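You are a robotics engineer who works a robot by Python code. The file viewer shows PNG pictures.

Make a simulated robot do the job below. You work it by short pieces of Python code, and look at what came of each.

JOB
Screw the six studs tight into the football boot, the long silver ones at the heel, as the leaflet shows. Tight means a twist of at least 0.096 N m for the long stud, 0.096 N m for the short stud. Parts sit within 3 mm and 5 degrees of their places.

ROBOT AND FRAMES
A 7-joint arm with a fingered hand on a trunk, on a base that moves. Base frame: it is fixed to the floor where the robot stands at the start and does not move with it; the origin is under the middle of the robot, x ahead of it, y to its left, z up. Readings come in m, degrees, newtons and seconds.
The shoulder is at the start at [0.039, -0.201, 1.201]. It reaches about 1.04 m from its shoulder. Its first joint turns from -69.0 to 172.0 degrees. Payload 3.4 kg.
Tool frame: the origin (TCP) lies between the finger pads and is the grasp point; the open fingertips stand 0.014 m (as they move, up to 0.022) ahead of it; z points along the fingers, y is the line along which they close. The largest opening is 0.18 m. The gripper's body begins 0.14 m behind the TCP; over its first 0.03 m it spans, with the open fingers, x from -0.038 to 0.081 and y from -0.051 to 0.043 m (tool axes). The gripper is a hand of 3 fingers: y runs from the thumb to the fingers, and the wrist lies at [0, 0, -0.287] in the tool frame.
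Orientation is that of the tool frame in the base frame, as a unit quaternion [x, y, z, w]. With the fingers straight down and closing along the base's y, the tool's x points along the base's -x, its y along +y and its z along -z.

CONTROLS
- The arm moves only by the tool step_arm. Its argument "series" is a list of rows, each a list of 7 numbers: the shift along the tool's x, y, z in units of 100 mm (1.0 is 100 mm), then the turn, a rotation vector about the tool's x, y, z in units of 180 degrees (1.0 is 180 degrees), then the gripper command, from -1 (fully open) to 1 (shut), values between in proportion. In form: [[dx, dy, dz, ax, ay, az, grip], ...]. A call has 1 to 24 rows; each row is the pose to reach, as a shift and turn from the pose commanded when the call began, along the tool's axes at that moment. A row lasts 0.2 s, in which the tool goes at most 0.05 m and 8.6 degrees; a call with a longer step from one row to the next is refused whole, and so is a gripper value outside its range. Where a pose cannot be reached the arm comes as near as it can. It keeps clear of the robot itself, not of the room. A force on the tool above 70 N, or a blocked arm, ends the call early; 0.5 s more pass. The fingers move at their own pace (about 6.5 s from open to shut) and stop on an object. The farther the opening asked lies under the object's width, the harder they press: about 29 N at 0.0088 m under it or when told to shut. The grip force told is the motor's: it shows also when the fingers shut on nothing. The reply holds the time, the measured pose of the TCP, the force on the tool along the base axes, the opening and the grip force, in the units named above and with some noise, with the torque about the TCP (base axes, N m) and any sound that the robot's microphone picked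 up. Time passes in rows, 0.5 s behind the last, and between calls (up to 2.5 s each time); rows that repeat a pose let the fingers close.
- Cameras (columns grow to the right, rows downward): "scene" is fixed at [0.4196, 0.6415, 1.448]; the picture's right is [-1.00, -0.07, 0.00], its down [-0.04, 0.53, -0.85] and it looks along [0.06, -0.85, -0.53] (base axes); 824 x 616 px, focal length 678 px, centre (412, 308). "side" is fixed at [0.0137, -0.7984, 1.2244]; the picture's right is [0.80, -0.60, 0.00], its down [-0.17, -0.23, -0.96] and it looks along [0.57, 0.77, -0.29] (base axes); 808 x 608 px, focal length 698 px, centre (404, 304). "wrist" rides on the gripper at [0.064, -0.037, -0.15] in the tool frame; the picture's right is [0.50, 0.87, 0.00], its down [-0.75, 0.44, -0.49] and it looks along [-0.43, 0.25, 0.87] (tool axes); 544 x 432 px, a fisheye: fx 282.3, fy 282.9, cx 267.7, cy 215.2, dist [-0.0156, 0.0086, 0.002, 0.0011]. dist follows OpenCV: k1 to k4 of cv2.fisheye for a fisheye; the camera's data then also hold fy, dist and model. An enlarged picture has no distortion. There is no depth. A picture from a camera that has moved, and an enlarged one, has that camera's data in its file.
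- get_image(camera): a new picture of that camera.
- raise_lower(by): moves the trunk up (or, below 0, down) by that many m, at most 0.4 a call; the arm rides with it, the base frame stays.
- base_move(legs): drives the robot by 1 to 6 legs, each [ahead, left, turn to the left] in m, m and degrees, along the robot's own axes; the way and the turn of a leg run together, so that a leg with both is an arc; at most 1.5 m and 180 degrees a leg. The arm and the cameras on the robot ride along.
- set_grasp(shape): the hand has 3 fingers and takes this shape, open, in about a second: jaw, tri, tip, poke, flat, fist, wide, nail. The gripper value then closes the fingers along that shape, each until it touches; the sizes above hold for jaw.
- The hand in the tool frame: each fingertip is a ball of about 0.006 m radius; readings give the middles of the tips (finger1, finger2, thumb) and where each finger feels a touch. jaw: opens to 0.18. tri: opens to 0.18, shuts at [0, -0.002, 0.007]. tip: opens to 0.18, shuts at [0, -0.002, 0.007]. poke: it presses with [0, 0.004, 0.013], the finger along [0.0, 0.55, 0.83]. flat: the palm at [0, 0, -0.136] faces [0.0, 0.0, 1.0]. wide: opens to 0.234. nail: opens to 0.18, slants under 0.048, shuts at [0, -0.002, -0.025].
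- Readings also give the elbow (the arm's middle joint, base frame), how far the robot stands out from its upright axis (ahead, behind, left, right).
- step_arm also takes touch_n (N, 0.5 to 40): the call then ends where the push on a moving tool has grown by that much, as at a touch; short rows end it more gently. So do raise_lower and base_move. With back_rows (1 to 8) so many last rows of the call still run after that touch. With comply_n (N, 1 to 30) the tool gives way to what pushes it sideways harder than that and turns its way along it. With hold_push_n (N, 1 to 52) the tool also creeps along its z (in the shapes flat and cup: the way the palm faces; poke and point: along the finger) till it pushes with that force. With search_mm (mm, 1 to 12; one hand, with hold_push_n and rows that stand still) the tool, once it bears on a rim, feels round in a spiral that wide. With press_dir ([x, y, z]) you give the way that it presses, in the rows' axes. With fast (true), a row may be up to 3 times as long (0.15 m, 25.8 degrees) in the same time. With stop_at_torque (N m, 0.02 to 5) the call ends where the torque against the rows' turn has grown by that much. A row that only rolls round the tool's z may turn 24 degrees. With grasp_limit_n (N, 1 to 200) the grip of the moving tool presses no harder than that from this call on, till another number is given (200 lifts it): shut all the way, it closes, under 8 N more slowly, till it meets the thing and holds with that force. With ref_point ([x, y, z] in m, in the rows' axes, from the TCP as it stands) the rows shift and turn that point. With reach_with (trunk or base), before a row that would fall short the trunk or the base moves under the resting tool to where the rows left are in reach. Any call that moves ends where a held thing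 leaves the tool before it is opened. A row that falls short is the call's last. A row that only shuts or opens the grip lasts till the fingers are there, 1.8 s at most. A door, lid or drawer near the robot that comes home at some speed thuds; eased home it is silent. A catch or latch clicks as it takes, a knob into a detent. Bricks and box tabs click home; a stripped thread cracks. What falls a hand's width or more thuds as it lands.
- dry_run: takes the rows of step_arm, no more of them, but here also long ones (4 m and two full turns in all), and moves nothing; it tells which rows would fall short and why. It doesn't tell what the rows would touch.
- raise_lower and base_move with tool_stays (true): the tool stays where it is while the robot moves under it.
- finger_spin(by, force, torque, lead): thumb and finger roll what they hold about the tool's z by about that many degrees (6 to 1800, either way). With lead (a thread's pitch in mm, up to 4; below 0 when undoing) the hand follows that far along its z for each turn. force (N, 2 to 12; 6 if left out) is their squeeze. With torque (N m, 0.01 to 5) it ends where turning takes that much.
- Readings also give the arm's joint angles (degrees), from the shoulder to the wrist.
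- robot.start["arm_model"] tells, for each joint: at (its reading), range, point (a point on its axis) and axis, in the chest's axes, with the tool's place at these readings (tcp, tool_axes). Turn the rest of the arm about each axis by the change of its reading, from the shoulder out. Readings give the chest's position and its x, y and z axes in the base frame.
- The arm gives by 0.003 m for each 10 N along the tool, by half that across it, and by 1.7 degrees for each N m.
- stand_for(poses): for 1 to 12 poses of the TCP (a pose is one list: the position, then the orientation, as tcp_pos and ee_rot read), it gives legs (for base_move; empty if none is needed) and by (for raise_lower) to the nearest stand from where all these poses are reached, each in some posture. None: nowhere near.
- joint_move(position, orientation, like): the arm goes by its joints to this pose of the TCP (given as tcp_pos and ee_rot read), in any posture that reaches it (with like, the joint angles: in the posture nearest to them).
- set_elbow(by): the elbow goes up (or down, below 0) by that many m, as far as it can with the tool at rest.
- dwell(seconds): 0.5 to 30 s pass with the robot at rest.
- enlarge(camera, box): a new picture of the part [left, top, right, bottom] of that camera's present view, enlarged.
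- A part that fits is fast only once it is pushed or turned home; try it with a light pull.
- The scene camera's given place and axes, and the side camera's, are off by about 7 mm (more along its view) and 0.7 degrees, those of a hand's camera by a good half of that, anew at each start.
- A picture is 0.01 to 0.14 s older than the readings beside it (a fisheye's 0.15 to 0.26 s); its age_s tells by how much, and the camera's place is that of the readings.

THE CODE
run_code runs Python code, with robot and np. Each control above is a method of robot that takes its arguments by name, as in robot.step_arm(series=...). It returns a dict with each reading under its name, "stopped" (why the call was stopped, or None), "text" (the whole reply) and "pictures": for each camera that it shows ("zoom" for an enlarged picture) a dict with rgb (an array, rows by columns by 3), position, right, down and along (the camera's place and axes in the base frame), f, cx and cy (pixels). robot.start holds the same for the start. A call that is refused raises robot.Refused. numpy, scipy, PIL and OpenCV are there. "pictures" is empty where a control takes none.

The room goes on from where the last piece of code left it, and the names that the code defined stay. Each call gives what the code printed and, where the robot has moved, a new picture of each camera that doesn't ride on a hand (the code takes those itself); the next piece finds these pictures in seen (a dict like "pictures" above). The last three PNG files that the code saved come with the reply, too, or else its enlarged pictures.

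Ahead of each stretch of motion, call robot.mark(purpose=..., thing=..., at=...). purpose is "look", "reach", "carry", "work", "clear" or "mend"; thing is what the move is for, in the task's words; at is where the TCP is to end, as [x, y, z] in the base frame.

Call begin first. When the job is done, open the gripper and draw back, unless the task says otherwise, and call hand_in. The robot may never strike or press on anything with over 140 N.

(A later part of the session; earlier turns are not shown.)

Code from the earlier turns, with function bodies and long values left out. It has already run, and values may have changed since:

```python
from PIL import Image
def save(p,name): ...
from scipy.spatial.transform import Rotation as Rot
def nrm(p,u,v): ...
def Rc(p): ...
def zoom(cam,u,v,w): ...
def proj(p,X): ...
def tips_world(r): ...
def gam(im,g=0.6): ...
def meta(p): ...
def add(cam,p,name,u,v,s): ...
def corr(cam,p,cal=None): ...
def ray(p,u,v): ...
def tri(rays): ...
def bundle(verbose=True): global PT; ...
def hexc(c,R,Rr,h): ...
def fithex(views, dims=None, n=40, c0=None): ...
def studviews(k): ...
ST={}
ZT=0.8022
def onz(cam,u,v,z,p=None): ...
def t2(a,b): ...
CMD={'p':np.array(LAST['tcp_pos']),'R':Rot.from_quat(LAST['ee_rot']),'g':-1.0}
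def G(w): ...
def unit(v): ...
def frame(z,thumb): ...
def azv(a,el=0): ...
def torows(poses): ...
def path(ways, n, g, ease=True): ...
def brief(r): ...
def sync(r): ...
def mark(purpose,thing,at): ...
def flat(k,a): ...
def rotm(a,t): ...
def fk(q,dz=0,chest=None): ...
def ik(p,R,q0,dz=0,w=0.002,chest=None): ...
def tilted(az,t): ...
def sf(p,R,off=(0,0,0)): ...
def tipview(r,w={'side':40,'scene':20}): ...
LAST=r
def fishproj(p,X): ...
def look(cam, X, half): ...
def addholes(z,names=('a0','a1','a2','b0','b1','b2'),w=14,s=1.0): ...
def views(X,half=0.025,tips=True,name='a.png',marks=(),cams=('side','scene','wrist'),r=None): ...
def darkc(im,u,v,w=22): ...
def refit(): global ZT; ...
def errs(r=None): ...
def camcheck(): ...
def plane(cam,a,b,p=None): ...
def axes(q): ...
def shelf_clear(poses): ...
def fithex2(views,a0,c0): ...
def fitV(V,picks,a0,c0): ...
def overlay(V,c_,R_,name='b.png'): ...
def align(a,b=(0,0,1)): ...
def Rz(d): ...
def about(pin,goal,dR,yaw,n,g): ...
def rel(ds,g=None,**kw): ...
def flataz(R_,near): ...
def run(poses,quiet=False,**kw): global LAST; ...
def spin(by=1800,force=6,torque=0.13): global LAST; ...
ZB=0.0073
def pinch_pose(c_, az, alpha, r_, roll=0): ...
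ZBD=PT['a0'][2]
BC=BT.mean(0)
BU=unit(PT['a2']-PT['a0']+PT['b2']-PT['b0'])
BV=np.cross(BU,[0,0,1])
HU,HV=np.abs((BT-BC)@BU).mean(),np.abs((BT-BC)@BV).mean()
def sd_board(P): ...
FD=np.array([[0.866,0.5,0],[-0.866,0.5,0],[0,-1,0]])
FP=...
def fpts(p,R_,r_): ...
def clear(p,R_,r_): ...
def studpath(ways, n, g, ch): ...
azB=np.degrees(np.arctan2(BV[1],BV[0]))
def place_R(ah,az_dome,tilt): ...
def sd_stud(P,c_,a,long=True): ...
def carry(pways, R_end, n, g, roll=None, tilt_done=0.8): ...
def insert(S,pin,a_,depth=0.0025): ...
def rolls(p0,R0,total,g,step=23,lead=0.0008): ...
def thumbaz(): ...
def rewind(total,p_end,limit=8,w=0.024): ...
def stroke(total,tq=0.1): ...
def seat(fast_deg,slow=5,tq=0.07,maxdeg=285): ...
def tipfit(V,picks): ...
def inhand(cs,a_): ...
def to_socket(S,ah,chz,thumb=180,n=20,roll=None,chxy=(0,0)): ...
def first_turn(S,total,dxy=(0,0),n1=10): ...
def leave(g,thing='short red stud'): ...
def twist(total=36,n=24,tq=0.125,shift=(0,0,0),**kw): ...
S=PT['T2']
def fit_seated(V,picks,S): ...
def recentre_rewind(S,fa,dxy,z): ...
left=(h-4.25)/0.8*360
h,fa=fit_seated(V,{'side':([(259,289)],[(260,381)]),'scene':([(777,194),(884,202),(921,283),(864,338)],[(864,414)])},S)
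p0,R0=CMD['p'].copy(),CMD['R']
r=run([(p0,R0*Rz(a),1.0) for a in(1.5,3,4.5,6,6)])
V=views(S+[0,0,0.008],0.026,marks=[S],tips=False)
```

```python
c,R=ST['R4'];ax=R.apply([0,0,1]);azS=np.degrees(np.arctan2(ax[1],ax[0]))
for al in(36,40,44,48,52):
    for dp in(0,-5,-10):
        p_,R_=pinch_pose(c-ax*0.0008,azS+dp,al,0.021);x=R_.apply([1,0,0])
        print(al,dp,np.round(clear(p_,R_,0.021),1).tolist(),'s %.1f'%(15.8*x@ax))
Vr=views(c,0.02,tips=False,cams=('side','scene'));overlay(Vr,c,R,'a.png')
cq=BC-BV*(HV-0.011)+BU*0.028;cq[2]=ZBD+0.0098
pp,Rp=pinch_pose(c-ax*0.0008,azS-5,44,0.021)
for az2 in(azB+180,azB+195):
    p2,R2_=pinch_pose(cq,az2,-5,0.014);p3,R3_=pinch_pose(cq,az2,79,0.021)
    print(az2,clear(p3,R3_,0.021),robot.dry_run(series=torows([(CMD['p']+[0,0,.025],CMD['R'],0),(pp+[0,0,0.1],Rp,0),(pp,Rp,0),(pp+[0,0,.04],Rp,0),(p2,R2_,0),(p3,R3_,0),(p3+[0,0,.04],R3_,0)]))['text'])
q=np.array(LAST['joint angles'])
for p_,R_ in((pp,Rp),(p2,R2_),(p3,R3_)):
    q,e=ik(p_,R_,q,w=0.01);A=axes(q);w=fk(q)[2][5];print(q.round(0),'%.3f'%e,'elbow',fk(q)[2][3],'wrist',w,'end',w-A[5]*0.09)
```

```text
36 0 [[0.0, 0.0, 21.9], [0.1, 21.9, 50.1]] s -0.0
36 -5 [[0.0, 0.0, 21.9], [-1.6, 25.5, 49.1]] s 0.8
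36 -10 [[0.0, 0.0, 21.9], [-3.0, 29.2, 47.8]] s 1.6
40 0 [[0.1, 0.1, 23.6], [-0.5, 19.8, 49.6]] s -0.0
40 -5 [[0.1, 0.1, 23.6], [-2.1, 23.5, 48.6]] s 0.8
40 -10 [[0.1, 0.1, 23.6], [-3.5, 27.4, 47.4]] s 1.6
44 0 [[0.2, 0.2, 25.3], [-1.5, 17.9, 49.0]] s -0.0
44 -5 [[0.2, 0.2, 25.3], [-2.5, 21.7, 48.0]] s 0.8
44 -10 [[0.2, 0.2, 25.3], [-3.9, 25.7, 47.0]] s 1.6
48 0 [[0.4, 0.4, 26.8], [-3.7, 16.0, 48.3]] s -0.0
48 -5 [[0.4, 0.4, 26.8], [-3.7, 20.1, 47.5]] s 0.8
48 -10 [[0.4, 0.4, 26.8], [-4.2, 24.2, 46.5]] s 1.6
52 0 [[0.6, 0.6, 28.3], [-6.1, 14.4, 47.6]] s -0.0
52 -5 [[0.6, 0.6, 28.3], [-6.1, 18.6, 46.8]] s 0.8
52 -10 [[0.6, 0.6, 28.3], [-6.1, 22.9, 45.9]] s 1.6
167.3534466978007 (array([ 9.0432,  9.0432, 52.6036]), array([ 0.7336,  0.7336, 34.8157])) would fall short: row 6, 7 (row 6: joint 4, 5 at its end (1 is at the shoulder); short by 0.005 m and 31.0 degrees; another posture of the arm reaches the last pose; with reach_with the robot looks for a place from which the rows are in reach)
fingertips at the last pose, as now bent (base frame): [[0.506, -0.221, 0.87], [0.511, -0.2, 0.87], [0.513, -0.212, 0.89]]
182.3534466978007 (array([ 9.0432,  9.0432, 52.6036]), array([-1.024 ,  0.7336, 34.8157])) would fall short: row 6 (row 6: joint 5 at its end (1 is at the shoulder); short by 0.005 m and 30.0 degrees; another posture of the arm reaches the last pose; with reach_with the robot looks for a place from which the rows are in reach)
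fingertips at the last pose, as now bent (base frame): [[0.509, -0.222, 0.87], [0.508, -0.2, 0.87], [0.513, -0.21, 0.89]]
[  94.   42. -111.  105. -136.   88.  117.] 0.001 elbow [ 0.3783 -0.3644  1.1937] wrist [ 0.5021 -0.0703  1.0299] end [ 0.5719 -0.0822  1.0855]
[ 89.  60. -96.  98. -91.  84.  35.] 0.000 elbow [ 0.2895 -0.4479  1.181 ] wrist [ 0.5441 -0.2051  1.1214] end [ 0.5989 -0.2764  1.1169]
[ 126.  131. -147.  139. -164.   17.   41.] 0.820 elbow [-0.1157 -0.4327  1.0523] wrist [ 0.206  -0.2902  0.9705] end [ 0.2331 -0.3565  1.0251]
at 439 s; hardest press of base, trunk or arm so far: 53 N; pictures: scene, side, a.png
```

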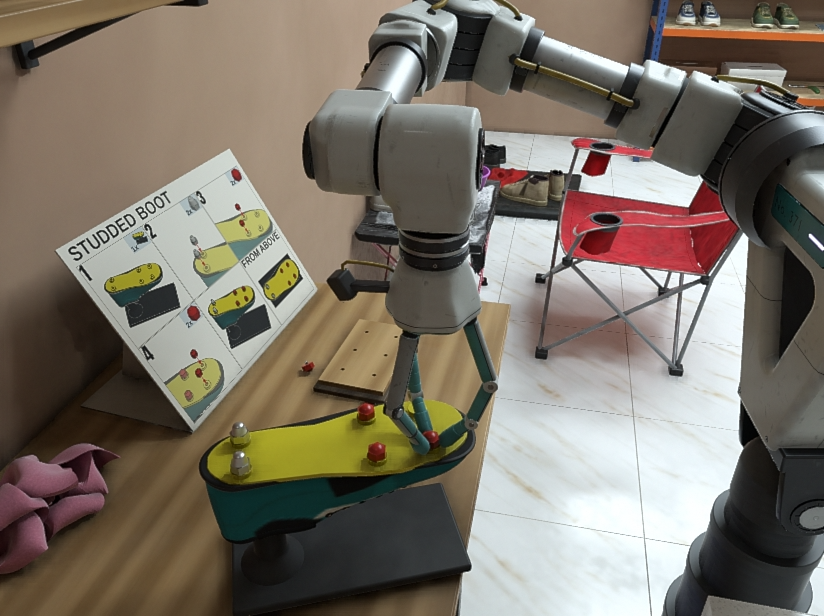

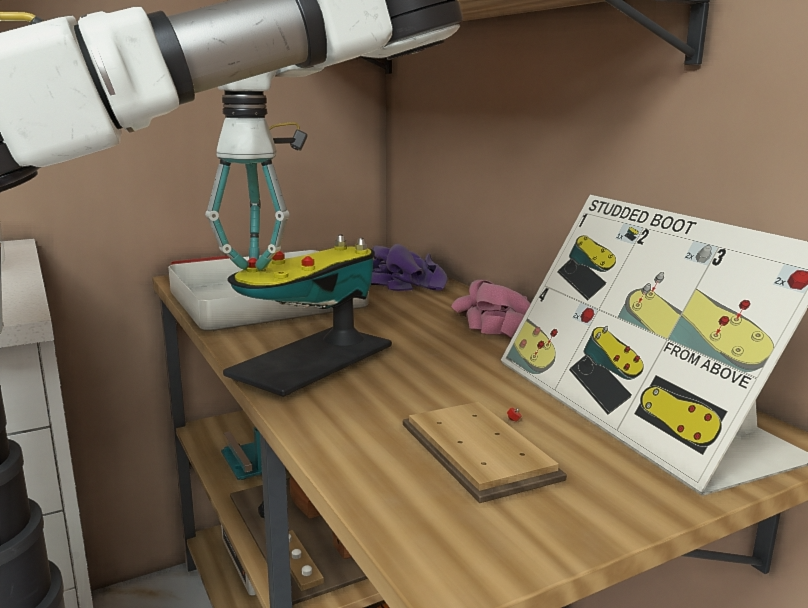

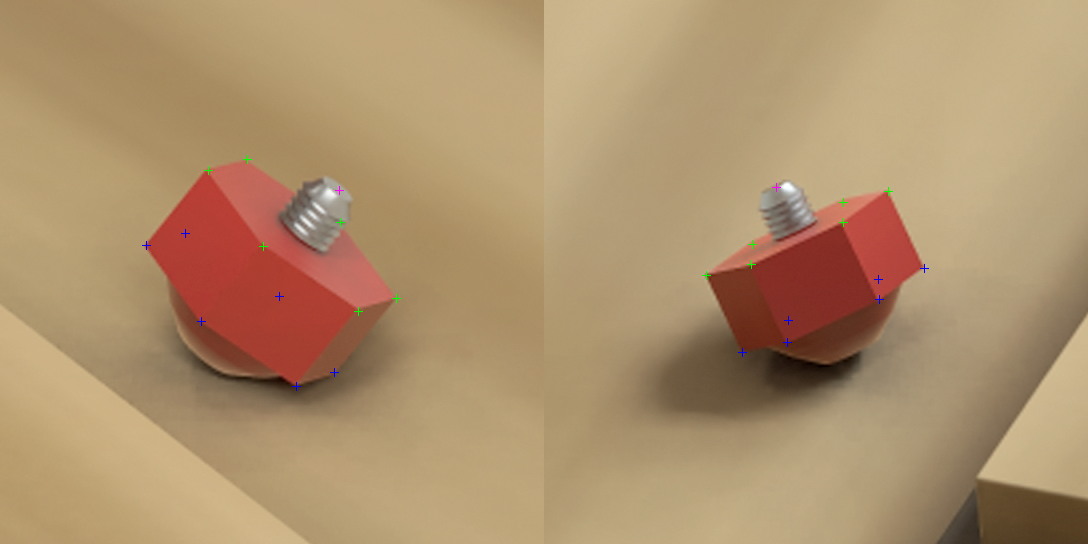

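```python
import inspect
print(CMD['p'],CMD['R'].as_quat(),CMD['g'])
print({k:v for k,v in LAST.items() if k not in ('pictures','text')})
```

```text
[0.4337 0.1312 0.9883] [ 0.9581 -0.2865 -0.002  -0.0009] 1.0
{'stopped': None, 'clock': 438.8, 'tcp_pos': [0.4313, 0.1274, 0.9852], 'ee_rot': [0.959, -0.282, -0.002, -0.002], 'ft_force': [-0.6, 0.0, -0.6], 'moment': [-0.01, -0.02, 0.19], 'grip_width': 0.0155, 'grasp_force': 12.4, 'shape': 'tip', 'fingertips': [[0.0114, 0.0068, 0.0072], [-0.0113, 0.0068, 0.0062], [0.0, -0.013, 0.0081]], 'touch': [[0.0079, 0.0048, 0.007], [-0.009, 0.0046, 0.0068], [-0.0007, -0.01, 0.0076]], 'joint angles': [111.3, 18.4, -98.8, 105.2, -74.6, 82.7, 27.2], 'elbow': [0.4317, -0.2258, 1.3094], "joints allow a turn about the tool's z of": [180.0, -200.0], 'trunk travel left (down, up)': [-0.309, 0.234], 'robot x, y, heading': [0.0298, 0.0662, -0.3], 'stands out': [0.51, 0.285, 0.26, 0.359], 'chest position': [0.054, 0.0644, 1.2011], 'chest axes': [[0.9977, -0.0006, -0.0682], [0.0008, 1.0, 0.0024], [0.0682, -0.0024, 0.9977]], 'hardest press of base, trunk or arm so far': '53 N', 'stops so far': 2}
at 439 s; hardest press of base, trunk or arm so far: 53 N; pictures: none, as the robot has not moved
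```

```python
a=robot.get_image(camera='scene')['pictures']['scene'];b=robot.get_image(camera='side')['pictures']['side']
Image.fromarray(gam(a['rgb'],0.8)).save('s1.png');Image.fromarray(gam(b['rgb'],0.8)).save('s2.png')
V=views(ST['R4'][0],0.06,tips=False,cams=('side','scene'),name='s3.png')
print(FP*1000,FD)
```

```text
[[  0.    0.    0.    6.2]
 [  3.1   4.    8.2   0. ]
 [  3.1  -4.    8.2   0. ]
 [ 11.6   4.    1.4   0. ]
 [ 11.6  -4.    1.4   0. ]
 [  6.5   0.   -7.    7.3]
 [ 14.    0.  -16.    7.3]
 [ 26.    0.  -33.    8. ]
 [ 36.    0.  -52.    7.5]
 [ 46.    0.  -72.   10. ]] [[ 0.866  0.5    0.   ]
 [-0.866  0.5    0.   ]
 [ 0.    -1.     0.   ]]
at 439 s; hardest press of base, trunk or arm so far: 53 N; pictures: s1.png, s2.png, s3.png
```

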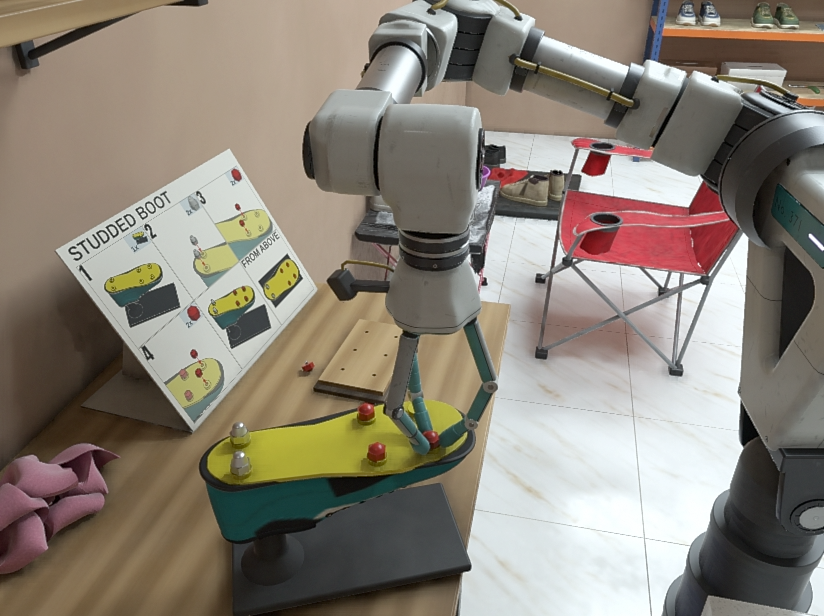

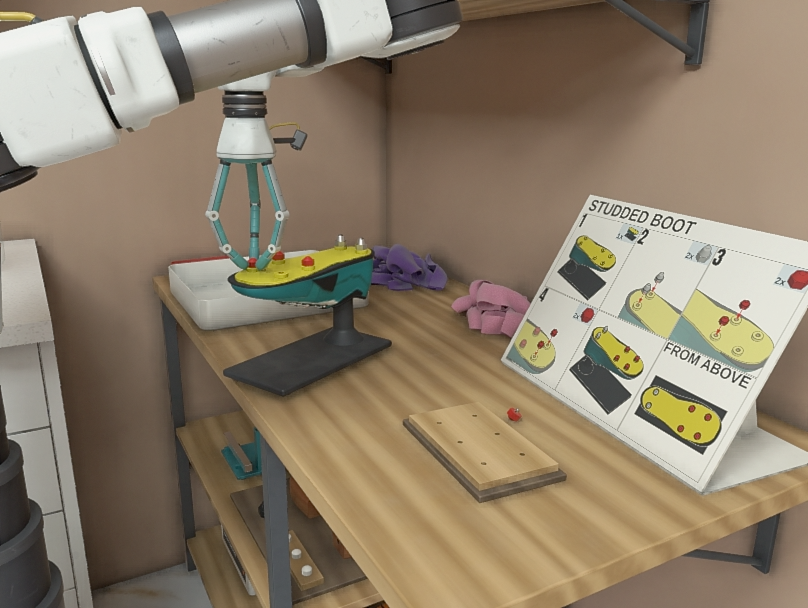

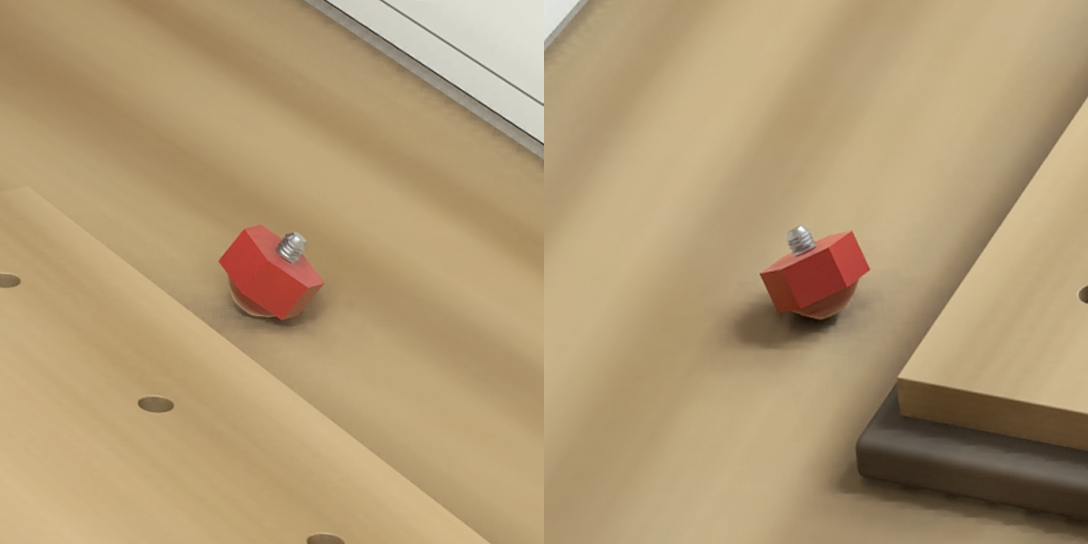

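```python
c4,R4_=ST['R4'];a4=R4_.apply([0,0,1])
for al in (32,36,40,44):
  for ph in (0,-6,-12):
    for yo in (0,4):
        p,R_=pinch_pose(c4,139.8+yo,al,0.0205)
        D=Rot.from_rotvec(a4*np.radians(ph));p=c4+D.apply(p-c4);R_=D*R_
        t,b=clear(p,R_,0.0205);F=fpts(p,R_,0.0205)
        s=np.array([(sd_stud(f,c4,a4,False)-FP[:,3]).min() for f in F])*1000
        p2=p+R_.apply([0,0.002,0]);F2=fpts(p2,R_,0.0138)[2]
        print(al,ph,yo,'table',np.round(t,1),'board',np.round(b,1),'stud',np.round(s,1),'thumb shut %.1f'%((sd_stud(F2,c4,a4,False)-FP[:,3]).min()*1000),np.round(R_.inv().apply(a4),2))
# setting down
for lean in (0,-5,-8,-10,-12):
    R_=frame(tilted(140,lean),azv(320,lean));c=np.array([0.65,-0.2,ZT+0.0102])
    p=c-R_.apply([0,0.0065,0.0078]);p2=p-R_.apply([0,0.002,0])
    print(lean,clear(p,R_,0.0138)[0],clear(p2,R_,0.0205)[0])
```

```text
32 0 0 table [-0.7 -0.7 19. ] board [ 0.5 23.1 49.4] stud [ 1.8  1.8 15.4] thumb shut 6.7 [-0.    0.92  0.4 ]
32 0 4 table [-0.7 -0.7 19. ] board [ 2.  20.6 50.2] stud [ 1.7  1.8 15.4] thumb shut 6.8 [-0.04  0.92  0.4 ]
32 -6 0 table [-1.8  0.4 19. ] board [ 1.5 20.8 50. ] stud [ 1.8  1.8 15.4] thumb shut 6.7 [-0.    0.92  0.4 ]
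32 -6 4 table [-1.8  0.4 19.2] board [ 1.6 17.8 50.6] stud [ 1.7  1.8 15.4] thumb shut 6.8 [-0.04  0.92  0.4 ]
32 -12 0 table [-2.8  1.5 19.2] board [-1.  17.7 50.4] stud [ 1.8  1.8 15.4] thumb shut 6.7 [-0.    0.92  0.4 ]
32 -12 4 table [-2.8  1.5 19.4] board [-1.2 15.  50.9] stud [ 1.7  1.8 15.4] thumb shut 6.8 [-0.04  0.92  0.4 ]
36 0 0 table [-0.7 -0.7 20.8] board [-0.1 20.9 48.9] stud [ 1.8  1.8 15.3] thumb shut 6.6 [-0.    0.94  0.33]
36 0 4 table [-0.7 -0.7 20.8] board [ 1.3 18.3 49.6] stud [ 1.7  1.8 15.3] thumb shut 6.6 [-0.04  0.94  0.33]
36 -6 0 table [-1.7  0.5 20.8] board [-0.3 18.9 49.4] stud [ 1.8  1.8 15.3] thumb shut 6.6 [-0.    0.94  0.33]
36 -6 4 table [-1.7  0.5 20.9] board [-0.4 16.  50. ] stud [ 1.7  1.8 15.3] thumb shut 6.6 [-0.04  0.94  0.33]
36 -12 0 table [-2.8  1.6 20.9] board [-3.  15.7 49.7] stud [ 1.8  1.8 15.3] thumb shut 6.6 [-0.    0.94  0.33]
36 -12 4 table [-2.7  1.6 21.1] board [-3.2 12.9 50.2] stud [ 1.7  1.8 15.3] thumb shut 6.6 [-0.04  0.94  0.33]
40 0 0 table [-0.6 -0.6 22.5] board [-0.6 18.9 48.3] stud [ 1.8  1.8 15.3] thumb shut 6.6 [-0.    0.96  0.27]
40 0 4 table [-0.6 -0.6 22.5] board [ 0.1 16.1 49. ] stud [ 1.7  1.8 15.3] thumb shut 6.6 [-0.04  0.96  0.27]
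40 -6 0 table [-1.6  0.5 22.5] board [-2.4 16.7 48.7] stud [ 1.8  1.8 15.3] thumb shut 6.6 [-0.    0.96  0.27]
40 -6 4 table [-1.6  0.5 22.6] board [-2.5 14.3 49.3] stud [ 1.7  1.8 15.3] thumb shut 6.6 [-0.04  0.96  0.27]
40 -12 0 table [-2.7  1.7 22.6] board [-5.1 13.9 49. ] stud [ 1.8  1.8 15.3] thumb shut 6.6 [-0.    0.96  0.27]
40 -12 4 table [-2.6  1.7 22.8] board [-5.3 10.9 49.5] stud [ 1.7  1.8 15.3] thumb shut 6.6 [-0.04  0.96  0.27]
44 0 0 table [-0.4 -0.4 24.1] board [-2.1 16.9 47.7] stud [ 1.8  1.8 15.3] thumb shut 6.6 [-0.    0.98  0.2 ]
44 0 4 table [-0.4 -0.4 24.1] board [-2.1 14.  48.4] stud [ 1.7  1.8 15.3] thumb shut 6.6 [-0.04  0.98  0.2 ]
44 -6 0 table [-1.5  0.7 24.1] board [-4.6 14.4 48. ] stud [ 1.8  1.8 15.3] thumb shut 6.6 [-0.    0.98  0.2 ]
44 -6 4 table [-1.5  0.7 24.2] board [-4.7 12.  48.5] stud [ 1.7  1.8 15.3] thumb shut 6.6 [-0.04  0.98  0.2 ]
44 -12 0 table [-2.5  1.8 24.2] board [-7.3 12.2 48.2] stud [ 1.8  1.8 15.3] thumb shut 6.6 [-0.    0.98  0.2 ]
44 -12 4 table [-2.5  1.8 24.4] board [-7.5  9.1 48.7] stud [ 1.7  1.8 15.3] thumb shut 6.6 [-0.04  0.98  0.2 ]
0 [2.5 2.5 2.5] [2.5 2.5 2.5]
-5 [2.3973 2.3973 0.4899] [ 2.515   2.515  -0.2684]
-8 [ 2.3642  2.3642 -0.6817] [ 2.5521  2.5521 -1.8925]
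-10 [ 2.3541  2.3541 -1.4464] [ 2.5885  2.5885 -2.9571]
-12 [ 2.3535  2.3535 -2.1969] [ 2.6342  2.6342 -4.0057]
at 439 s; hardest press of base, trunk or arm so far: 53 N; pictures: none, as the robot has not moved
```

```python
cp4=c4-a4*0.0015
pP,RP=pinch_pose(cp4,141,38,0.0205)
print(clear(pP,RP,0.0205))
g=G(0.0285)
sv=dict(CMD);sv['p']=CMD['p'].copy()
CMD['p']=CMD['p']+[0,0,0.024]
OFFT=np.array([-0.001,-0.001,-0.001])
hov=pP+[0,0,0.010]+OFFT
ps=carry([CMD['p']+[0.008,-0.035,0.018],np.array([0.54,-0.09,0.985]),hov+[-0.004,0.004,0.035],hov],RP,20,g,roll=97,tilt_done=0.85)
CMD.update(sv)
print(shelf_clear(ps).min())
print(robot.dry_run(series=torows(ps))['text'])
q=np.array(LAST['joint angles'])
def sd_boot(P):
    u=unit(PT['H1']+PT['H2']-PT['T1']-PT['T2']);v=np.cross([0,0,1],u);c=(PT['H1']+PT['H2']+PT['T1']+PT['T2'])/4
    d=np.atleast_2d(P)-c;e=np.c_[np.abs(d@u)-0.15,np.abs(d@v)-0.055,d[:,2]-0.016]
    return np.linalg.norm(np.maximum(e,0),axis=1)+np.minimum(e.max(1),0)
for p,R_,_ in ps:
    q,e=ik(p,R_,q);F=fpts(p,R_,0.021)
    print(p,np.round(q),round(e,4),'boot: fingers %.0f wrist %.0f cam %.0f'%(min((sd_boot(f)-FP[:,3]).min() for f in F)*1000,sd_boot(p+R_.apply([0,0,-0.287]))[0]*1000,sd_boot(p+R_.apply([0.064,-0.037,-0.15]))[0]*1000),np.round(clear(p,R_,0.021)[1]))
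# later poses
cS=BC+BU*0.028+BV*(HV-0.010)+[0,0,0.0098]
for al in(-16,0,34,50,56):
    p,R_=pinch_pose(cS,167.4,al,0.0205);q2,e=ik(p,R_,q);print(al,np.round(q2),round(e,4),np.round(clear(p,R_,0.0205)[1],1))
```

```text
(array([ 0.6191,  0.6191, 22.8994]), array([ 0.813 , 20.3726, 49.9764]))
roll 95.70365570328232 max step 6.060725381375768 0.03839897229098005
112.0
every row is in reach
fingertips at the last pose, as now bent (base frame): [[0.632, -0.226, 0.82], [0.646, -0.209, 0.82], [0.651, -0.227, 0.833]]
[0.4346 0.1251 1.0172] [ 117.   20. -100.  105.  -70.   82.   27.] 0.0 boot: fingers 11 wrist 314 cam 177 [309. 336. 340.]
[0.4365 0.1162 1.0237] [ 118.   21. -101.  105.  -70.   83.   32.] 0.0 boot: fingers 17 wrist 320 cam 184 [306. 334. 335.]
[0.4396 0.104  1.0293] [ 119.   22. -101.  106.  -70.   84.   37.] 0.0 boot: fingers 22 wrist 325 cam 192 [302. 328. 327.]
[0.4443 0.0878 1.0301] [ 120.   23. -102.  108.  -71.   84.   42.] 0.0 boot: fingers 22 wrist 325 cam 195 [291. 316. 313.]
[0.4525 0.0664 1.0282] [ 121.   25. -103.  109.  -74.   85.   47.] 0.0 boot: fingers 19 wrist 322 cam 197 [274. 297. 294.]
[0.4645 0.0402 1.024 ] [ 121.   27. -104.  111.  -77.   86.   51.] 0.0 boot: fingers 14 wrist 315 cam 199 [253. 273. 270.]
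[0.4798 0.0102 1.0175] [ 122.   30. -105.  113.  -80.   87.   55.] 0.0 boot: fingers 22 wrist 306 cam 204 [229. 245. 245.]
[ 0.4977 -0.0218  1.0091] [ 121.   33. -106.  114.  -85.   88.   58.] 0.0 boot: fingers 39 wrist 293 cam 211 [203. 216. 219.]
[ 0.5166 -0.0535  0.9991] [ 120.   36. -108.  115.  -90.   88.   61.] 0.0 boot: fingers 52 wrist 279 cam 221 [180. 187. 196.]
[ 0.5349 -0.0823  0.9883] [ 119.   39. -109.  115.  -95.   89.   65.] 0.0 boot: fingers 67 wrist 266 cam 231 [161. 163. 176.]
[ 0.5528 -0.1081  0.9758] [ 117.   41. -109.  115. -101.   89.   69.] 0.0 boot: fingers 88 wrist 251 cam 241 [145. 142. 158.]
[ 0.5735 -0.1347  0.9585] [ 114.   44. -109.  115. -107.   89.   72.] 0.0 boot: fingers 116 wrist 235 cam 251 [126. 119. 137.]
[ 0.5942 -0.1599  0.9382] [ 111.   46. -109.  114. -113.   88.   75.] 0.0 boot: fingers 144 wrist 220 cam 263 [105.  95. 116.]
[ 0.6126 -0.1811  0.9169] [ 107.   47. -108.  112. -119.   87.   78.] 0.0 boot: fingers 168 wrist 208 cam 274 [83. 73. 99.]
[ 0.6267 -0.197   0.8965] [ 103.   48. -107.  111. -124.   86.   82.] 0.0 boot: fingers 186 wrist 199 cam 283 [62. 55. 86.]
[ 0.6356 -0.2066  0.8783] [ 100.   49. -106.  109. -127.   85.   87.] 0.0 boot: fingers 198 wrist 191 cam 289 [47. 43. 77.]
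[ 0.6394 -0.2106  0.8631] [  98.   49. -106.  108. -129.   85.   92.] 0.0 boot: fingers 203 wrist 185 cam 291 [33. 36. 68.]
[ 0.6414 -0.2126  0.8502] [  96.   49. -105.  108. -131.   84.   97.] 0.0 boot: fingers 206 wrist 181 cam 291 [22. 31. 62.]
[ 0.6425 -0.2136  0.8398] [  94.   49. -104.  107. -132.   84.  102.] 0.0 boot: fingers 209 wrist 177 cam 291 [12. 28. 57.]
[ 0.6427 -0.2139  0.8323] [  93.   49. -104.  107. -133.   83.  105.] 0.0 boot: fingers 210 wrist 174 cam 291 [ 4. 25. 53.]
-16 [  91.   46. -101.   65.  -78.   90.   30.] 0.0 [ 1.3  1.3 12. ]
0 [ 89.  56. -94.  85. -92.  81.  42.] 0.0 [ 1.6  1.6 17. ]
34 [  80.   68.  -88.  119. -132.   69.   71.] 0.0 [ 0.4  0.4 25.2]
50 [  72.   70.  -88.  130. -158.   72.   87.] 0.0005 [ 0.9  0.9 28.8]
56 [ 117.   46. -147.  132. -164.   72.  127.] 0.0754 [ 1.3  1.3 30.1]
at 439 s; hardest press of base, trunk or arm so far: 53 N; pictures: scene, side
```

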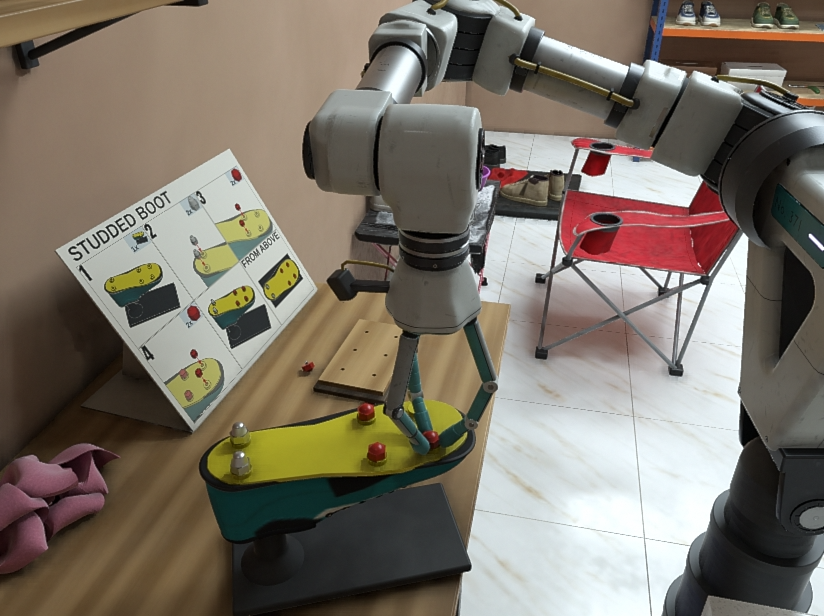

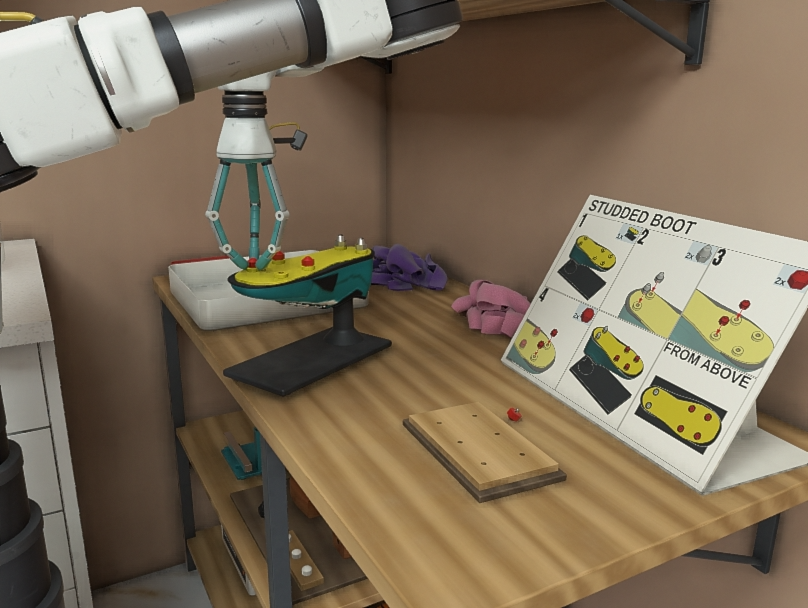

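```python
g=G(0.0285);leave(g)
CMD['p']=CMD['p']+[-0.002,-0.002,-0.002]
hov=pP+[0.001,0,0.012]
ps=carry([CMD['p']+[0.008,-0.035,0.02],np.array([0.54,-0.09,0.985]),hov+[-0.003,0.003,0.035],hov],RP,18,g,roll=97,tilt_done=0.85)
mark('reach','short red stud',pP)
r=run(ps,touch_n=None) if False else run(ps)
V=views(c4+[0,0,0.008],0.035,r=dict(LAST,tcp_pos=CMD['p']))
```

```text
err mm [-2.2139 -4.9009 -2.2374] deg [-0.4292  0.1225 -0.0592]
roll 95.70365570328232 max step 6.759998831169213 0.04294555601477786
clock: 445.0
tcp_pos: [0.6444, -0.2149, 0.8345]
ee_rot: [-0.405, 0.854, -0.295, 0.141]
ft_force: [0.3, -0.3, -0.9]
moment: [0.02, 0.0, 0.0]
grip_width: 0.028
grasp_force: 0.2
shape: tip
fingertips: [[0.0183, 0.0113, 0.0077], [-0.0172, 0.0101, 0.0065], [-0.0002, -0.0195, 0.0073]]
joint angles: [104.2, 43.3, -119.3, 106.0, -127.3, 77.6, 112.0]
joints allow a turn about the tool's z of: [70.0, -290.0]
hardest press of base, trunk or arm so far: 53 N
stops so far: 2
stopped: None
err mm [-0.3047 -2.0101 -0.7564] deg [-0.0202 -0.1953 -0.2187]
at 445 s; hardest press of base, trunk or arm so far: 53 N; pictures: scene, side, a.png
```

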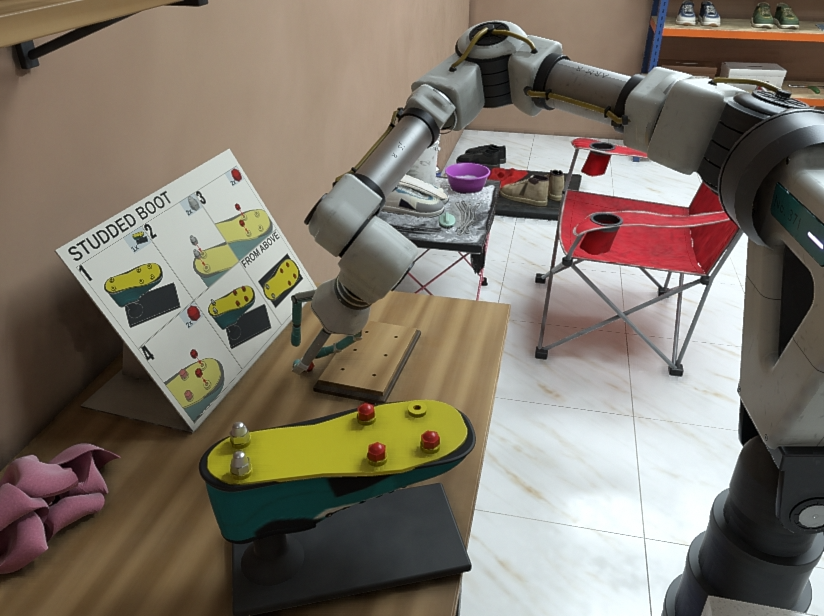

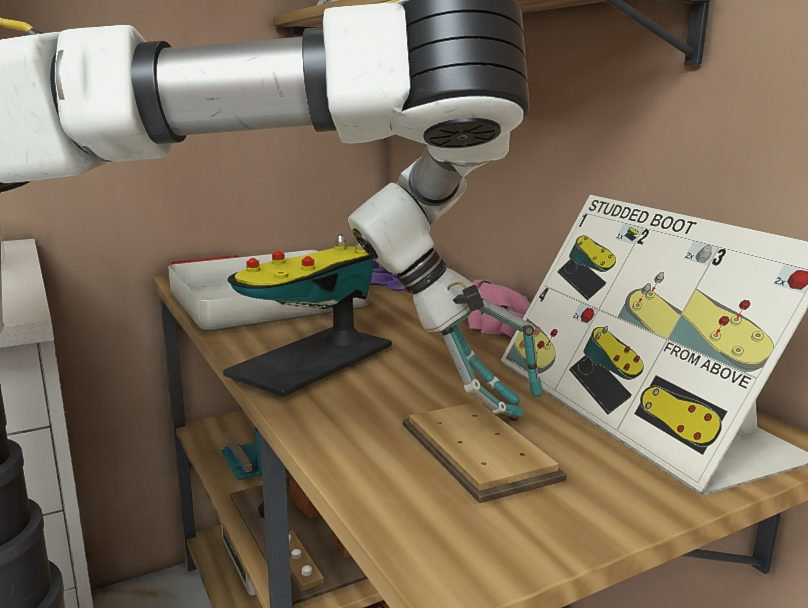

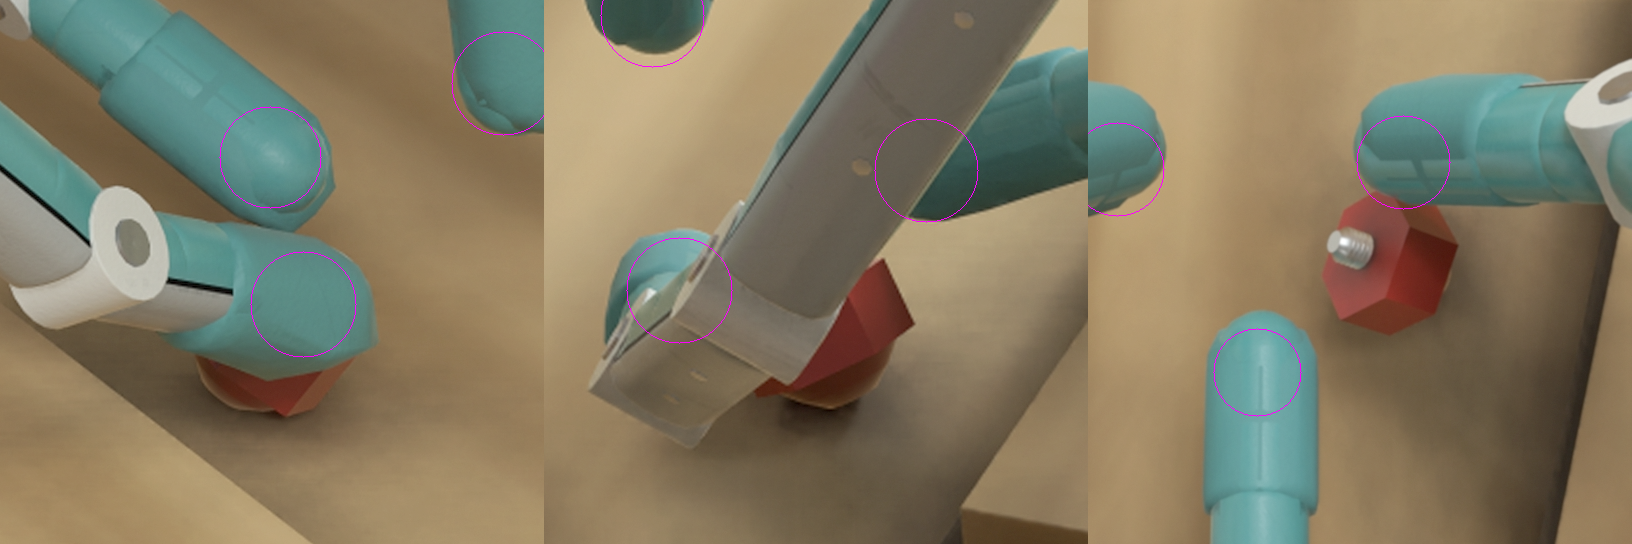

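```python
def nom(r_): return dict(LAST,tcp_pos=CMD['p'],ee_rot=CMD['R'].as_quat(),fingertips=(FD*r_+[0,0,ZB]).tolist())
V=views(c4+[0.004,-0.004,0.018],0.036,r=nom(0.0208),marks=[cp4])
```

```text
at 445 s; hardest press of base, trunk or arm so far: 53 N; pictures: a.png
```

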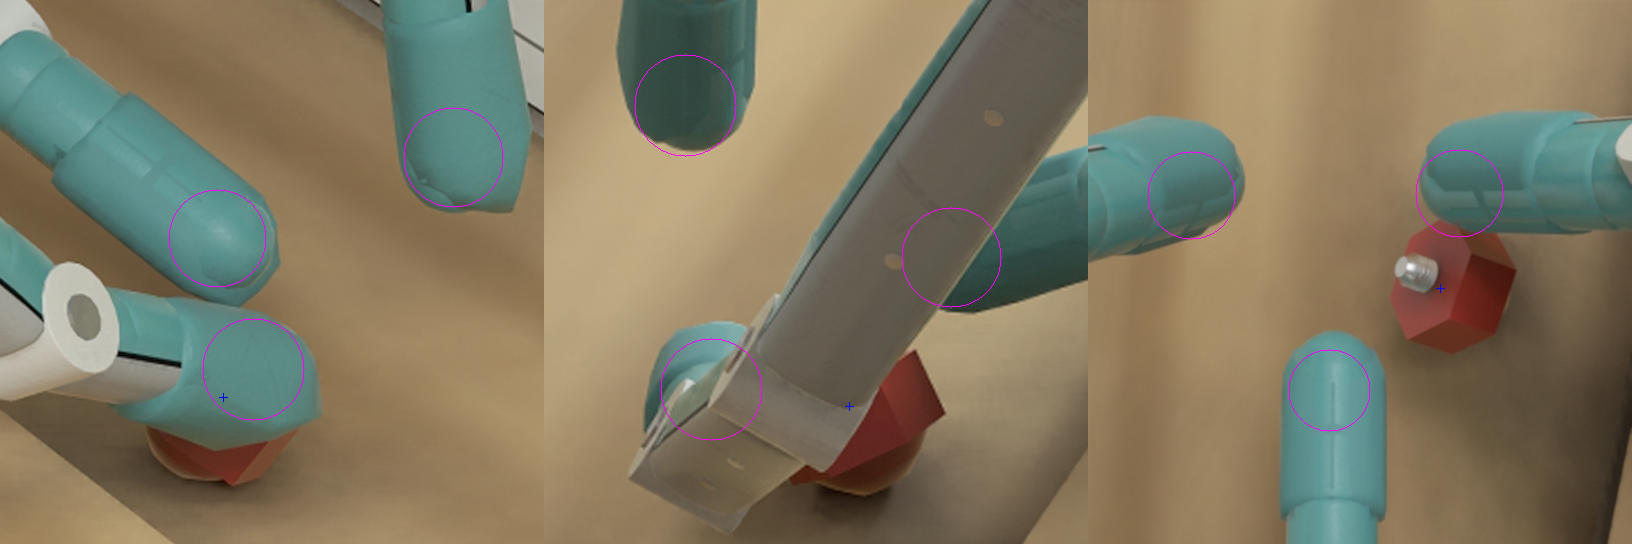

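```python
d=tipfit(V,{'side':[(222,240),(455,157),(257,372)],'scene':[(688,99),(707,385)]})
CMD['p']=CMD['p']+d
mark('reach','short red stud',pP)
p0=CMD['p'].copy()
r=run([(np.r_[pP[:2],p0[2]-0.004],RP,g),(pP+[0,0,0.003],RP,g),(pP,RP,g)],touch_n=3)
if not r['stopped']:
    yv=CMD['R'].apply([0,1,0]);r=rel([yv*.001,yv*.002,yv*.002],g=G(0.014),grasp_limit_n=4.5)
V=views(c4+[0.002,-0.002,0.005],0.03,r=dict(LAST,tcp_pos=CMD['p']),marks=[cp4])
```

```text
offset mm [ 0.0347 -0.5811  0.1566] r 20.8922951393574 rms 2.1577853205976116
clock: 446.1
tcp_pos: [0.6422, -0.2138, 0.8245]
ee_rot: [-0.406, 0.854, -0.294, 0.14]
ft_force: [0.2, 0.1, 2.7]
moment: [-0.05, 0.07, -0.03]
grip_width: 0.028
grasp_force: 0.0
shape: tip
fingertips: [[0.0177, 0.0093, 0.0073], [-0.0172, 0.0101, 0.0065], [-0.0002, -0.0195, 0.0073]]
touch: [[0.0341, 0.0228, -0.0104], -, -]
joint angles: [103.1, 43.0, -119.4, 105.7, -128.2, 77.3, 112.6]
joints allow a turn about the tool's z of: [70.0, -290.0]
hardest press of base, trunk or arm so far: 53 N
stops so far: 2
stopped: None
err mm [-1.5047 -0.9101  1.2436] deg [ 0.0149 -0.0172 -0.1385]
clock: 447.8
tcp_pos: [0.6406, -0.2132, 0.8222]
ee_rot: [-0.406, 0.854, -0.293, 0.14]
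ft_force: [1.0, 0.4, 1.2]
moment: [-0.02, 0.07, -0.05]
grip_width: 0.0136
grasp_force: 0.2
shape: tip
fingertips: [[0.0115, 0.0052, 0.0082], [-0.0126, 0.0068, 0.0088], [-0.0005, -0.0129, 0.0065]]
touch: [[0.031, 0.0219, -0.0113], -, -]
joint angles: [102.8, 42.9, -119.4, 105.9, -128.4, 77.4, 113.0]
joints allow a turn about the tool's z of: [70.0, -290.0]
hardest press of base, trunk or arm so far: 53 N
stops so far: 2
stopped: None
err mm [-1.8799 -1.3019  0.175 ] deg [ 0.1127  0.0294 -0.1225]
at 448 s; hardest press of base, trunk or arm so far: 53 N; pictures: scene, side, a.png
```

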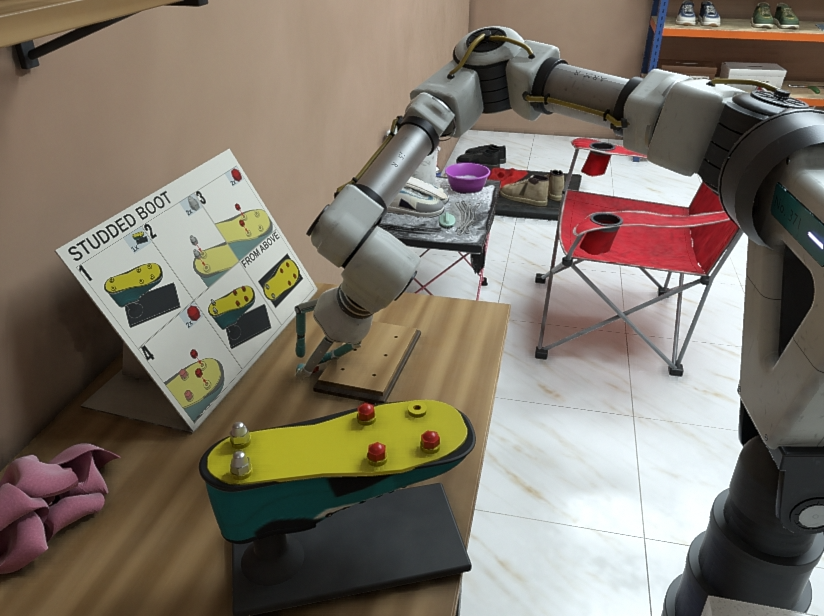

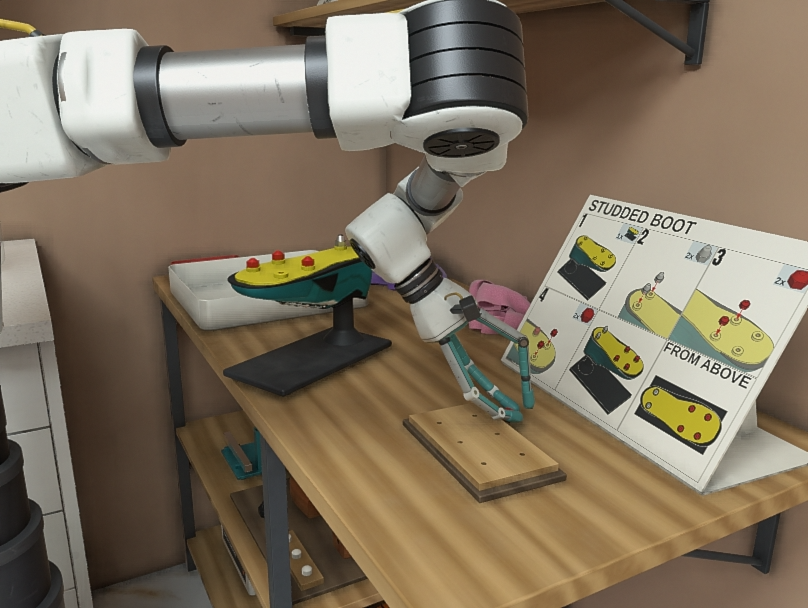

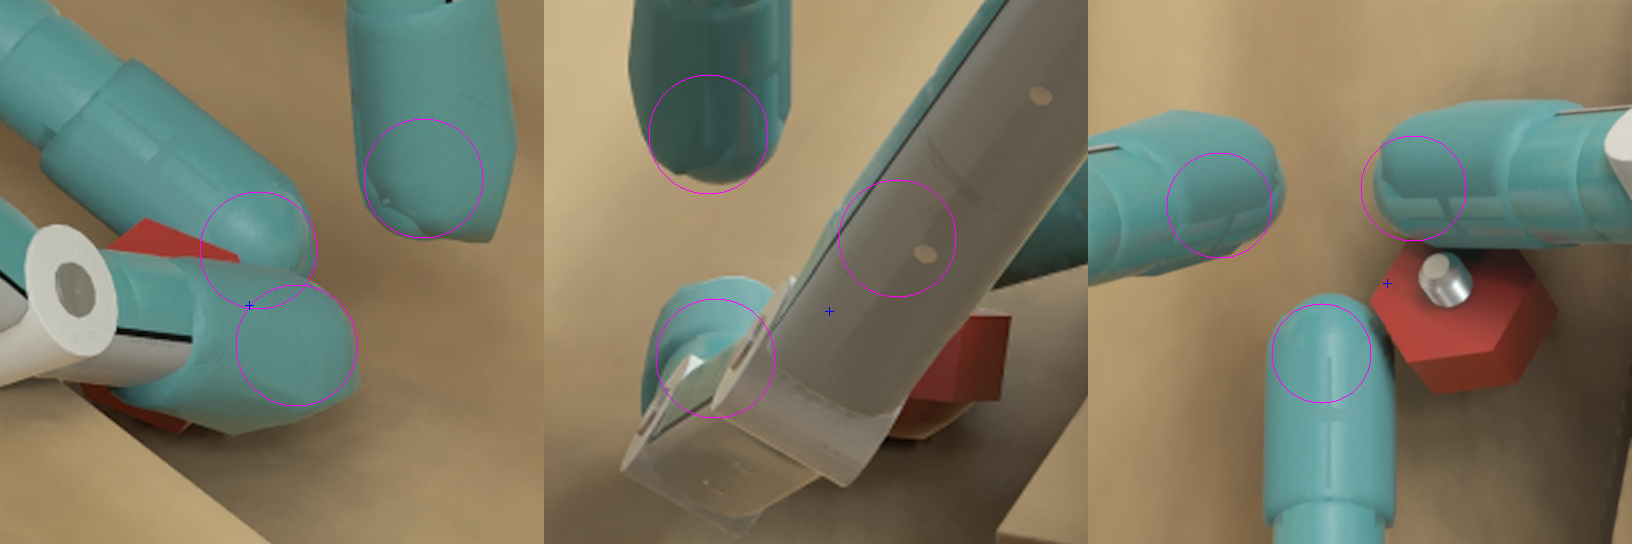

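```python
cg=c4+azv(140)*0.008+[0,0,0.001]
V=views(cg,0.025,r=dict(LAST,tcp_pos=CMD['p']),marks=[cp4],tips=False)
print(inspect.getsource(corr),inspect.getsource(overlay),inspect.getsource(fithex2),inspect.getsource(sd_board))
```

```text
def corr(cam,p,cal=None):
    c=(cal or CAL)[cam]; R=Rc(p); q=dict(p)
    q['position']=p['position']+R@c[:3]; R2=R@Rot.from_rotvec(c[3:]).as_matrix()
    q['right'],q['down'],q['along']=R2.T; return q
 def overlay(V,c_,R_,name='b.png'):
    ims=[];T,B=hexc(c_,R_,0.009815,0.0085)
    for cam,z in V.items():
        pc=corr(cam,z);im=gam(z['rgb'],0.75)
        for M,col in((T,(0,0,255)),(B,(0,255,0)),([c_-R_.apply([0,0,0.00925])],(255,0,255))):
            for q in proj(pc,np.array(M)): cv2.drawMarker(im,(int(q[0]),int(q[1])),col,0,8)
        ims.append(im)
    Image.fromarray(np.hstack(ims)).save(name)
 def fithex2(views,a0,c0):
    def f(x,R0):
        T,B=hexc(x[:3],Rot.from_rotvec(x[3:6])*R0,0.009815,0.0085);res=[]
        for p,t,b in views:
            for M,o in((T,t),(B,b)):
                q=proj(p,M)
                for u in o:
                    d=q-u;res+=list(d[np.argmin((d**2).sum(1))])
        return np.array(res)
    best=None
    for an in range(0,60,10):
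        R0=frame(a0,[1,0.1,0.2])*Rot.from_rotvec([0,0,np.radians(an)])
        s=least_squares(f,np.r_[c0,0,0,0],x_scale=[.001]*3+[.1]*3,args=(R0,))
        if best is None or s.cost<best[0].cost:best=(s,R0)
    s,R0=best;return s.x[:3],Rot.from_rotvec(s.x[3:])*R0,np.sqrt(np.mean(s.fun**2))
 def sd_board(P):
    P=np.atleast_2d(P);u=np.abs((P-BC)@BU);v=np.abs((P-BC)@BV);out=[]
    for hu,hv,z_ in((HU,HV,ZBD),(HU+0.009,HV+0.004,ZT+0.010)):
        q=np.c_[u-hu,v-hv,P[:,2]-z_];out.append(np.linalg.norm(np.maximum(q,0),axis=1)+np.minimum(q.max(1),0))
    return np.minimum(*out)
at 448 s; hardest press of base, trunk or arm so far: 53 N; pictures: a.png
```

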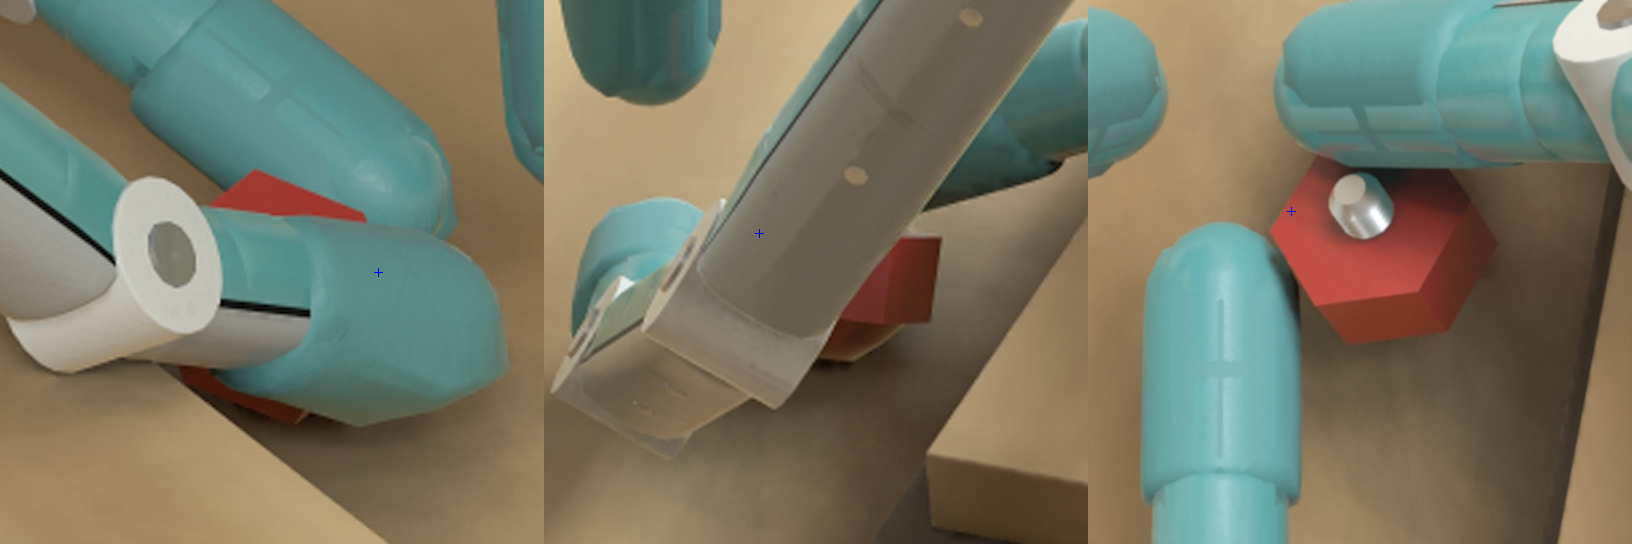

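```python
cs,Rs_,a_=fitV(V,{'side':([],[(257,170)]),'scene':([(932,321)],[(941,238)]),'wrist':([(1346,345),(1449,329),(1497,243)],[(1270,231),(1313,306),(1419,291),(1470,203)])},unit([-0.2,0.1,-1]),cg)
overlay(V,cs,Rs_)
print((cs-c4)*1000,inhand(cs,a_))
F=fpts(CMD['p'],CMD['R'],0.0137)
print([np.round((sd_stud(f,cs,a_,False)-FP[:,3])*1000,1) for f in F])
print('board dist',((cs-BC)@BV-HV)*1000,((cs-BC)@BU)*1000)
tp=CMD['p']+CMD['R'].apply([0.031,0.0219,-0.0113]);print(tp,((tp-BC)@BV-HV)*1000)
```

```text
centre [ 0.6319 -0.2078  0.8096] axis [ 0.1209  0.5587 -0.8205] tilt 145.1 az 77.8 rms 2.85
in tool [ 1.2671 15.7521  3.7167] [-0.5087  0.7086  0.4889]
[-8.1497  2.1671 -0.184 ] (array([0.0034, 0.0162, 0.0032]), array([-0.5103,  0.7082,  0.488 ]))
[array([-1.6,  6.1, 10.5,  6.8, 12. , -0. ,  7.6, 24.4, 44.9, 63.9]), array([ 2.1, 15.4, 10.2, 18.1, 13.9,  4.3, 12.3, 29.4, 49.7, 68.6]), array([13.8, 24.6, 25.3, 31.7, 32. , 19.6, 29.1, 46. , 64.9, 82.8])]
board dist 25.726452891663364 53.17990244016884
[ 0.6042 -0.2208  0.8174] 1.4560730823455006
at 448 s; hardest press of base, trunk or arm so far: 53 N; pictures: b.png
```

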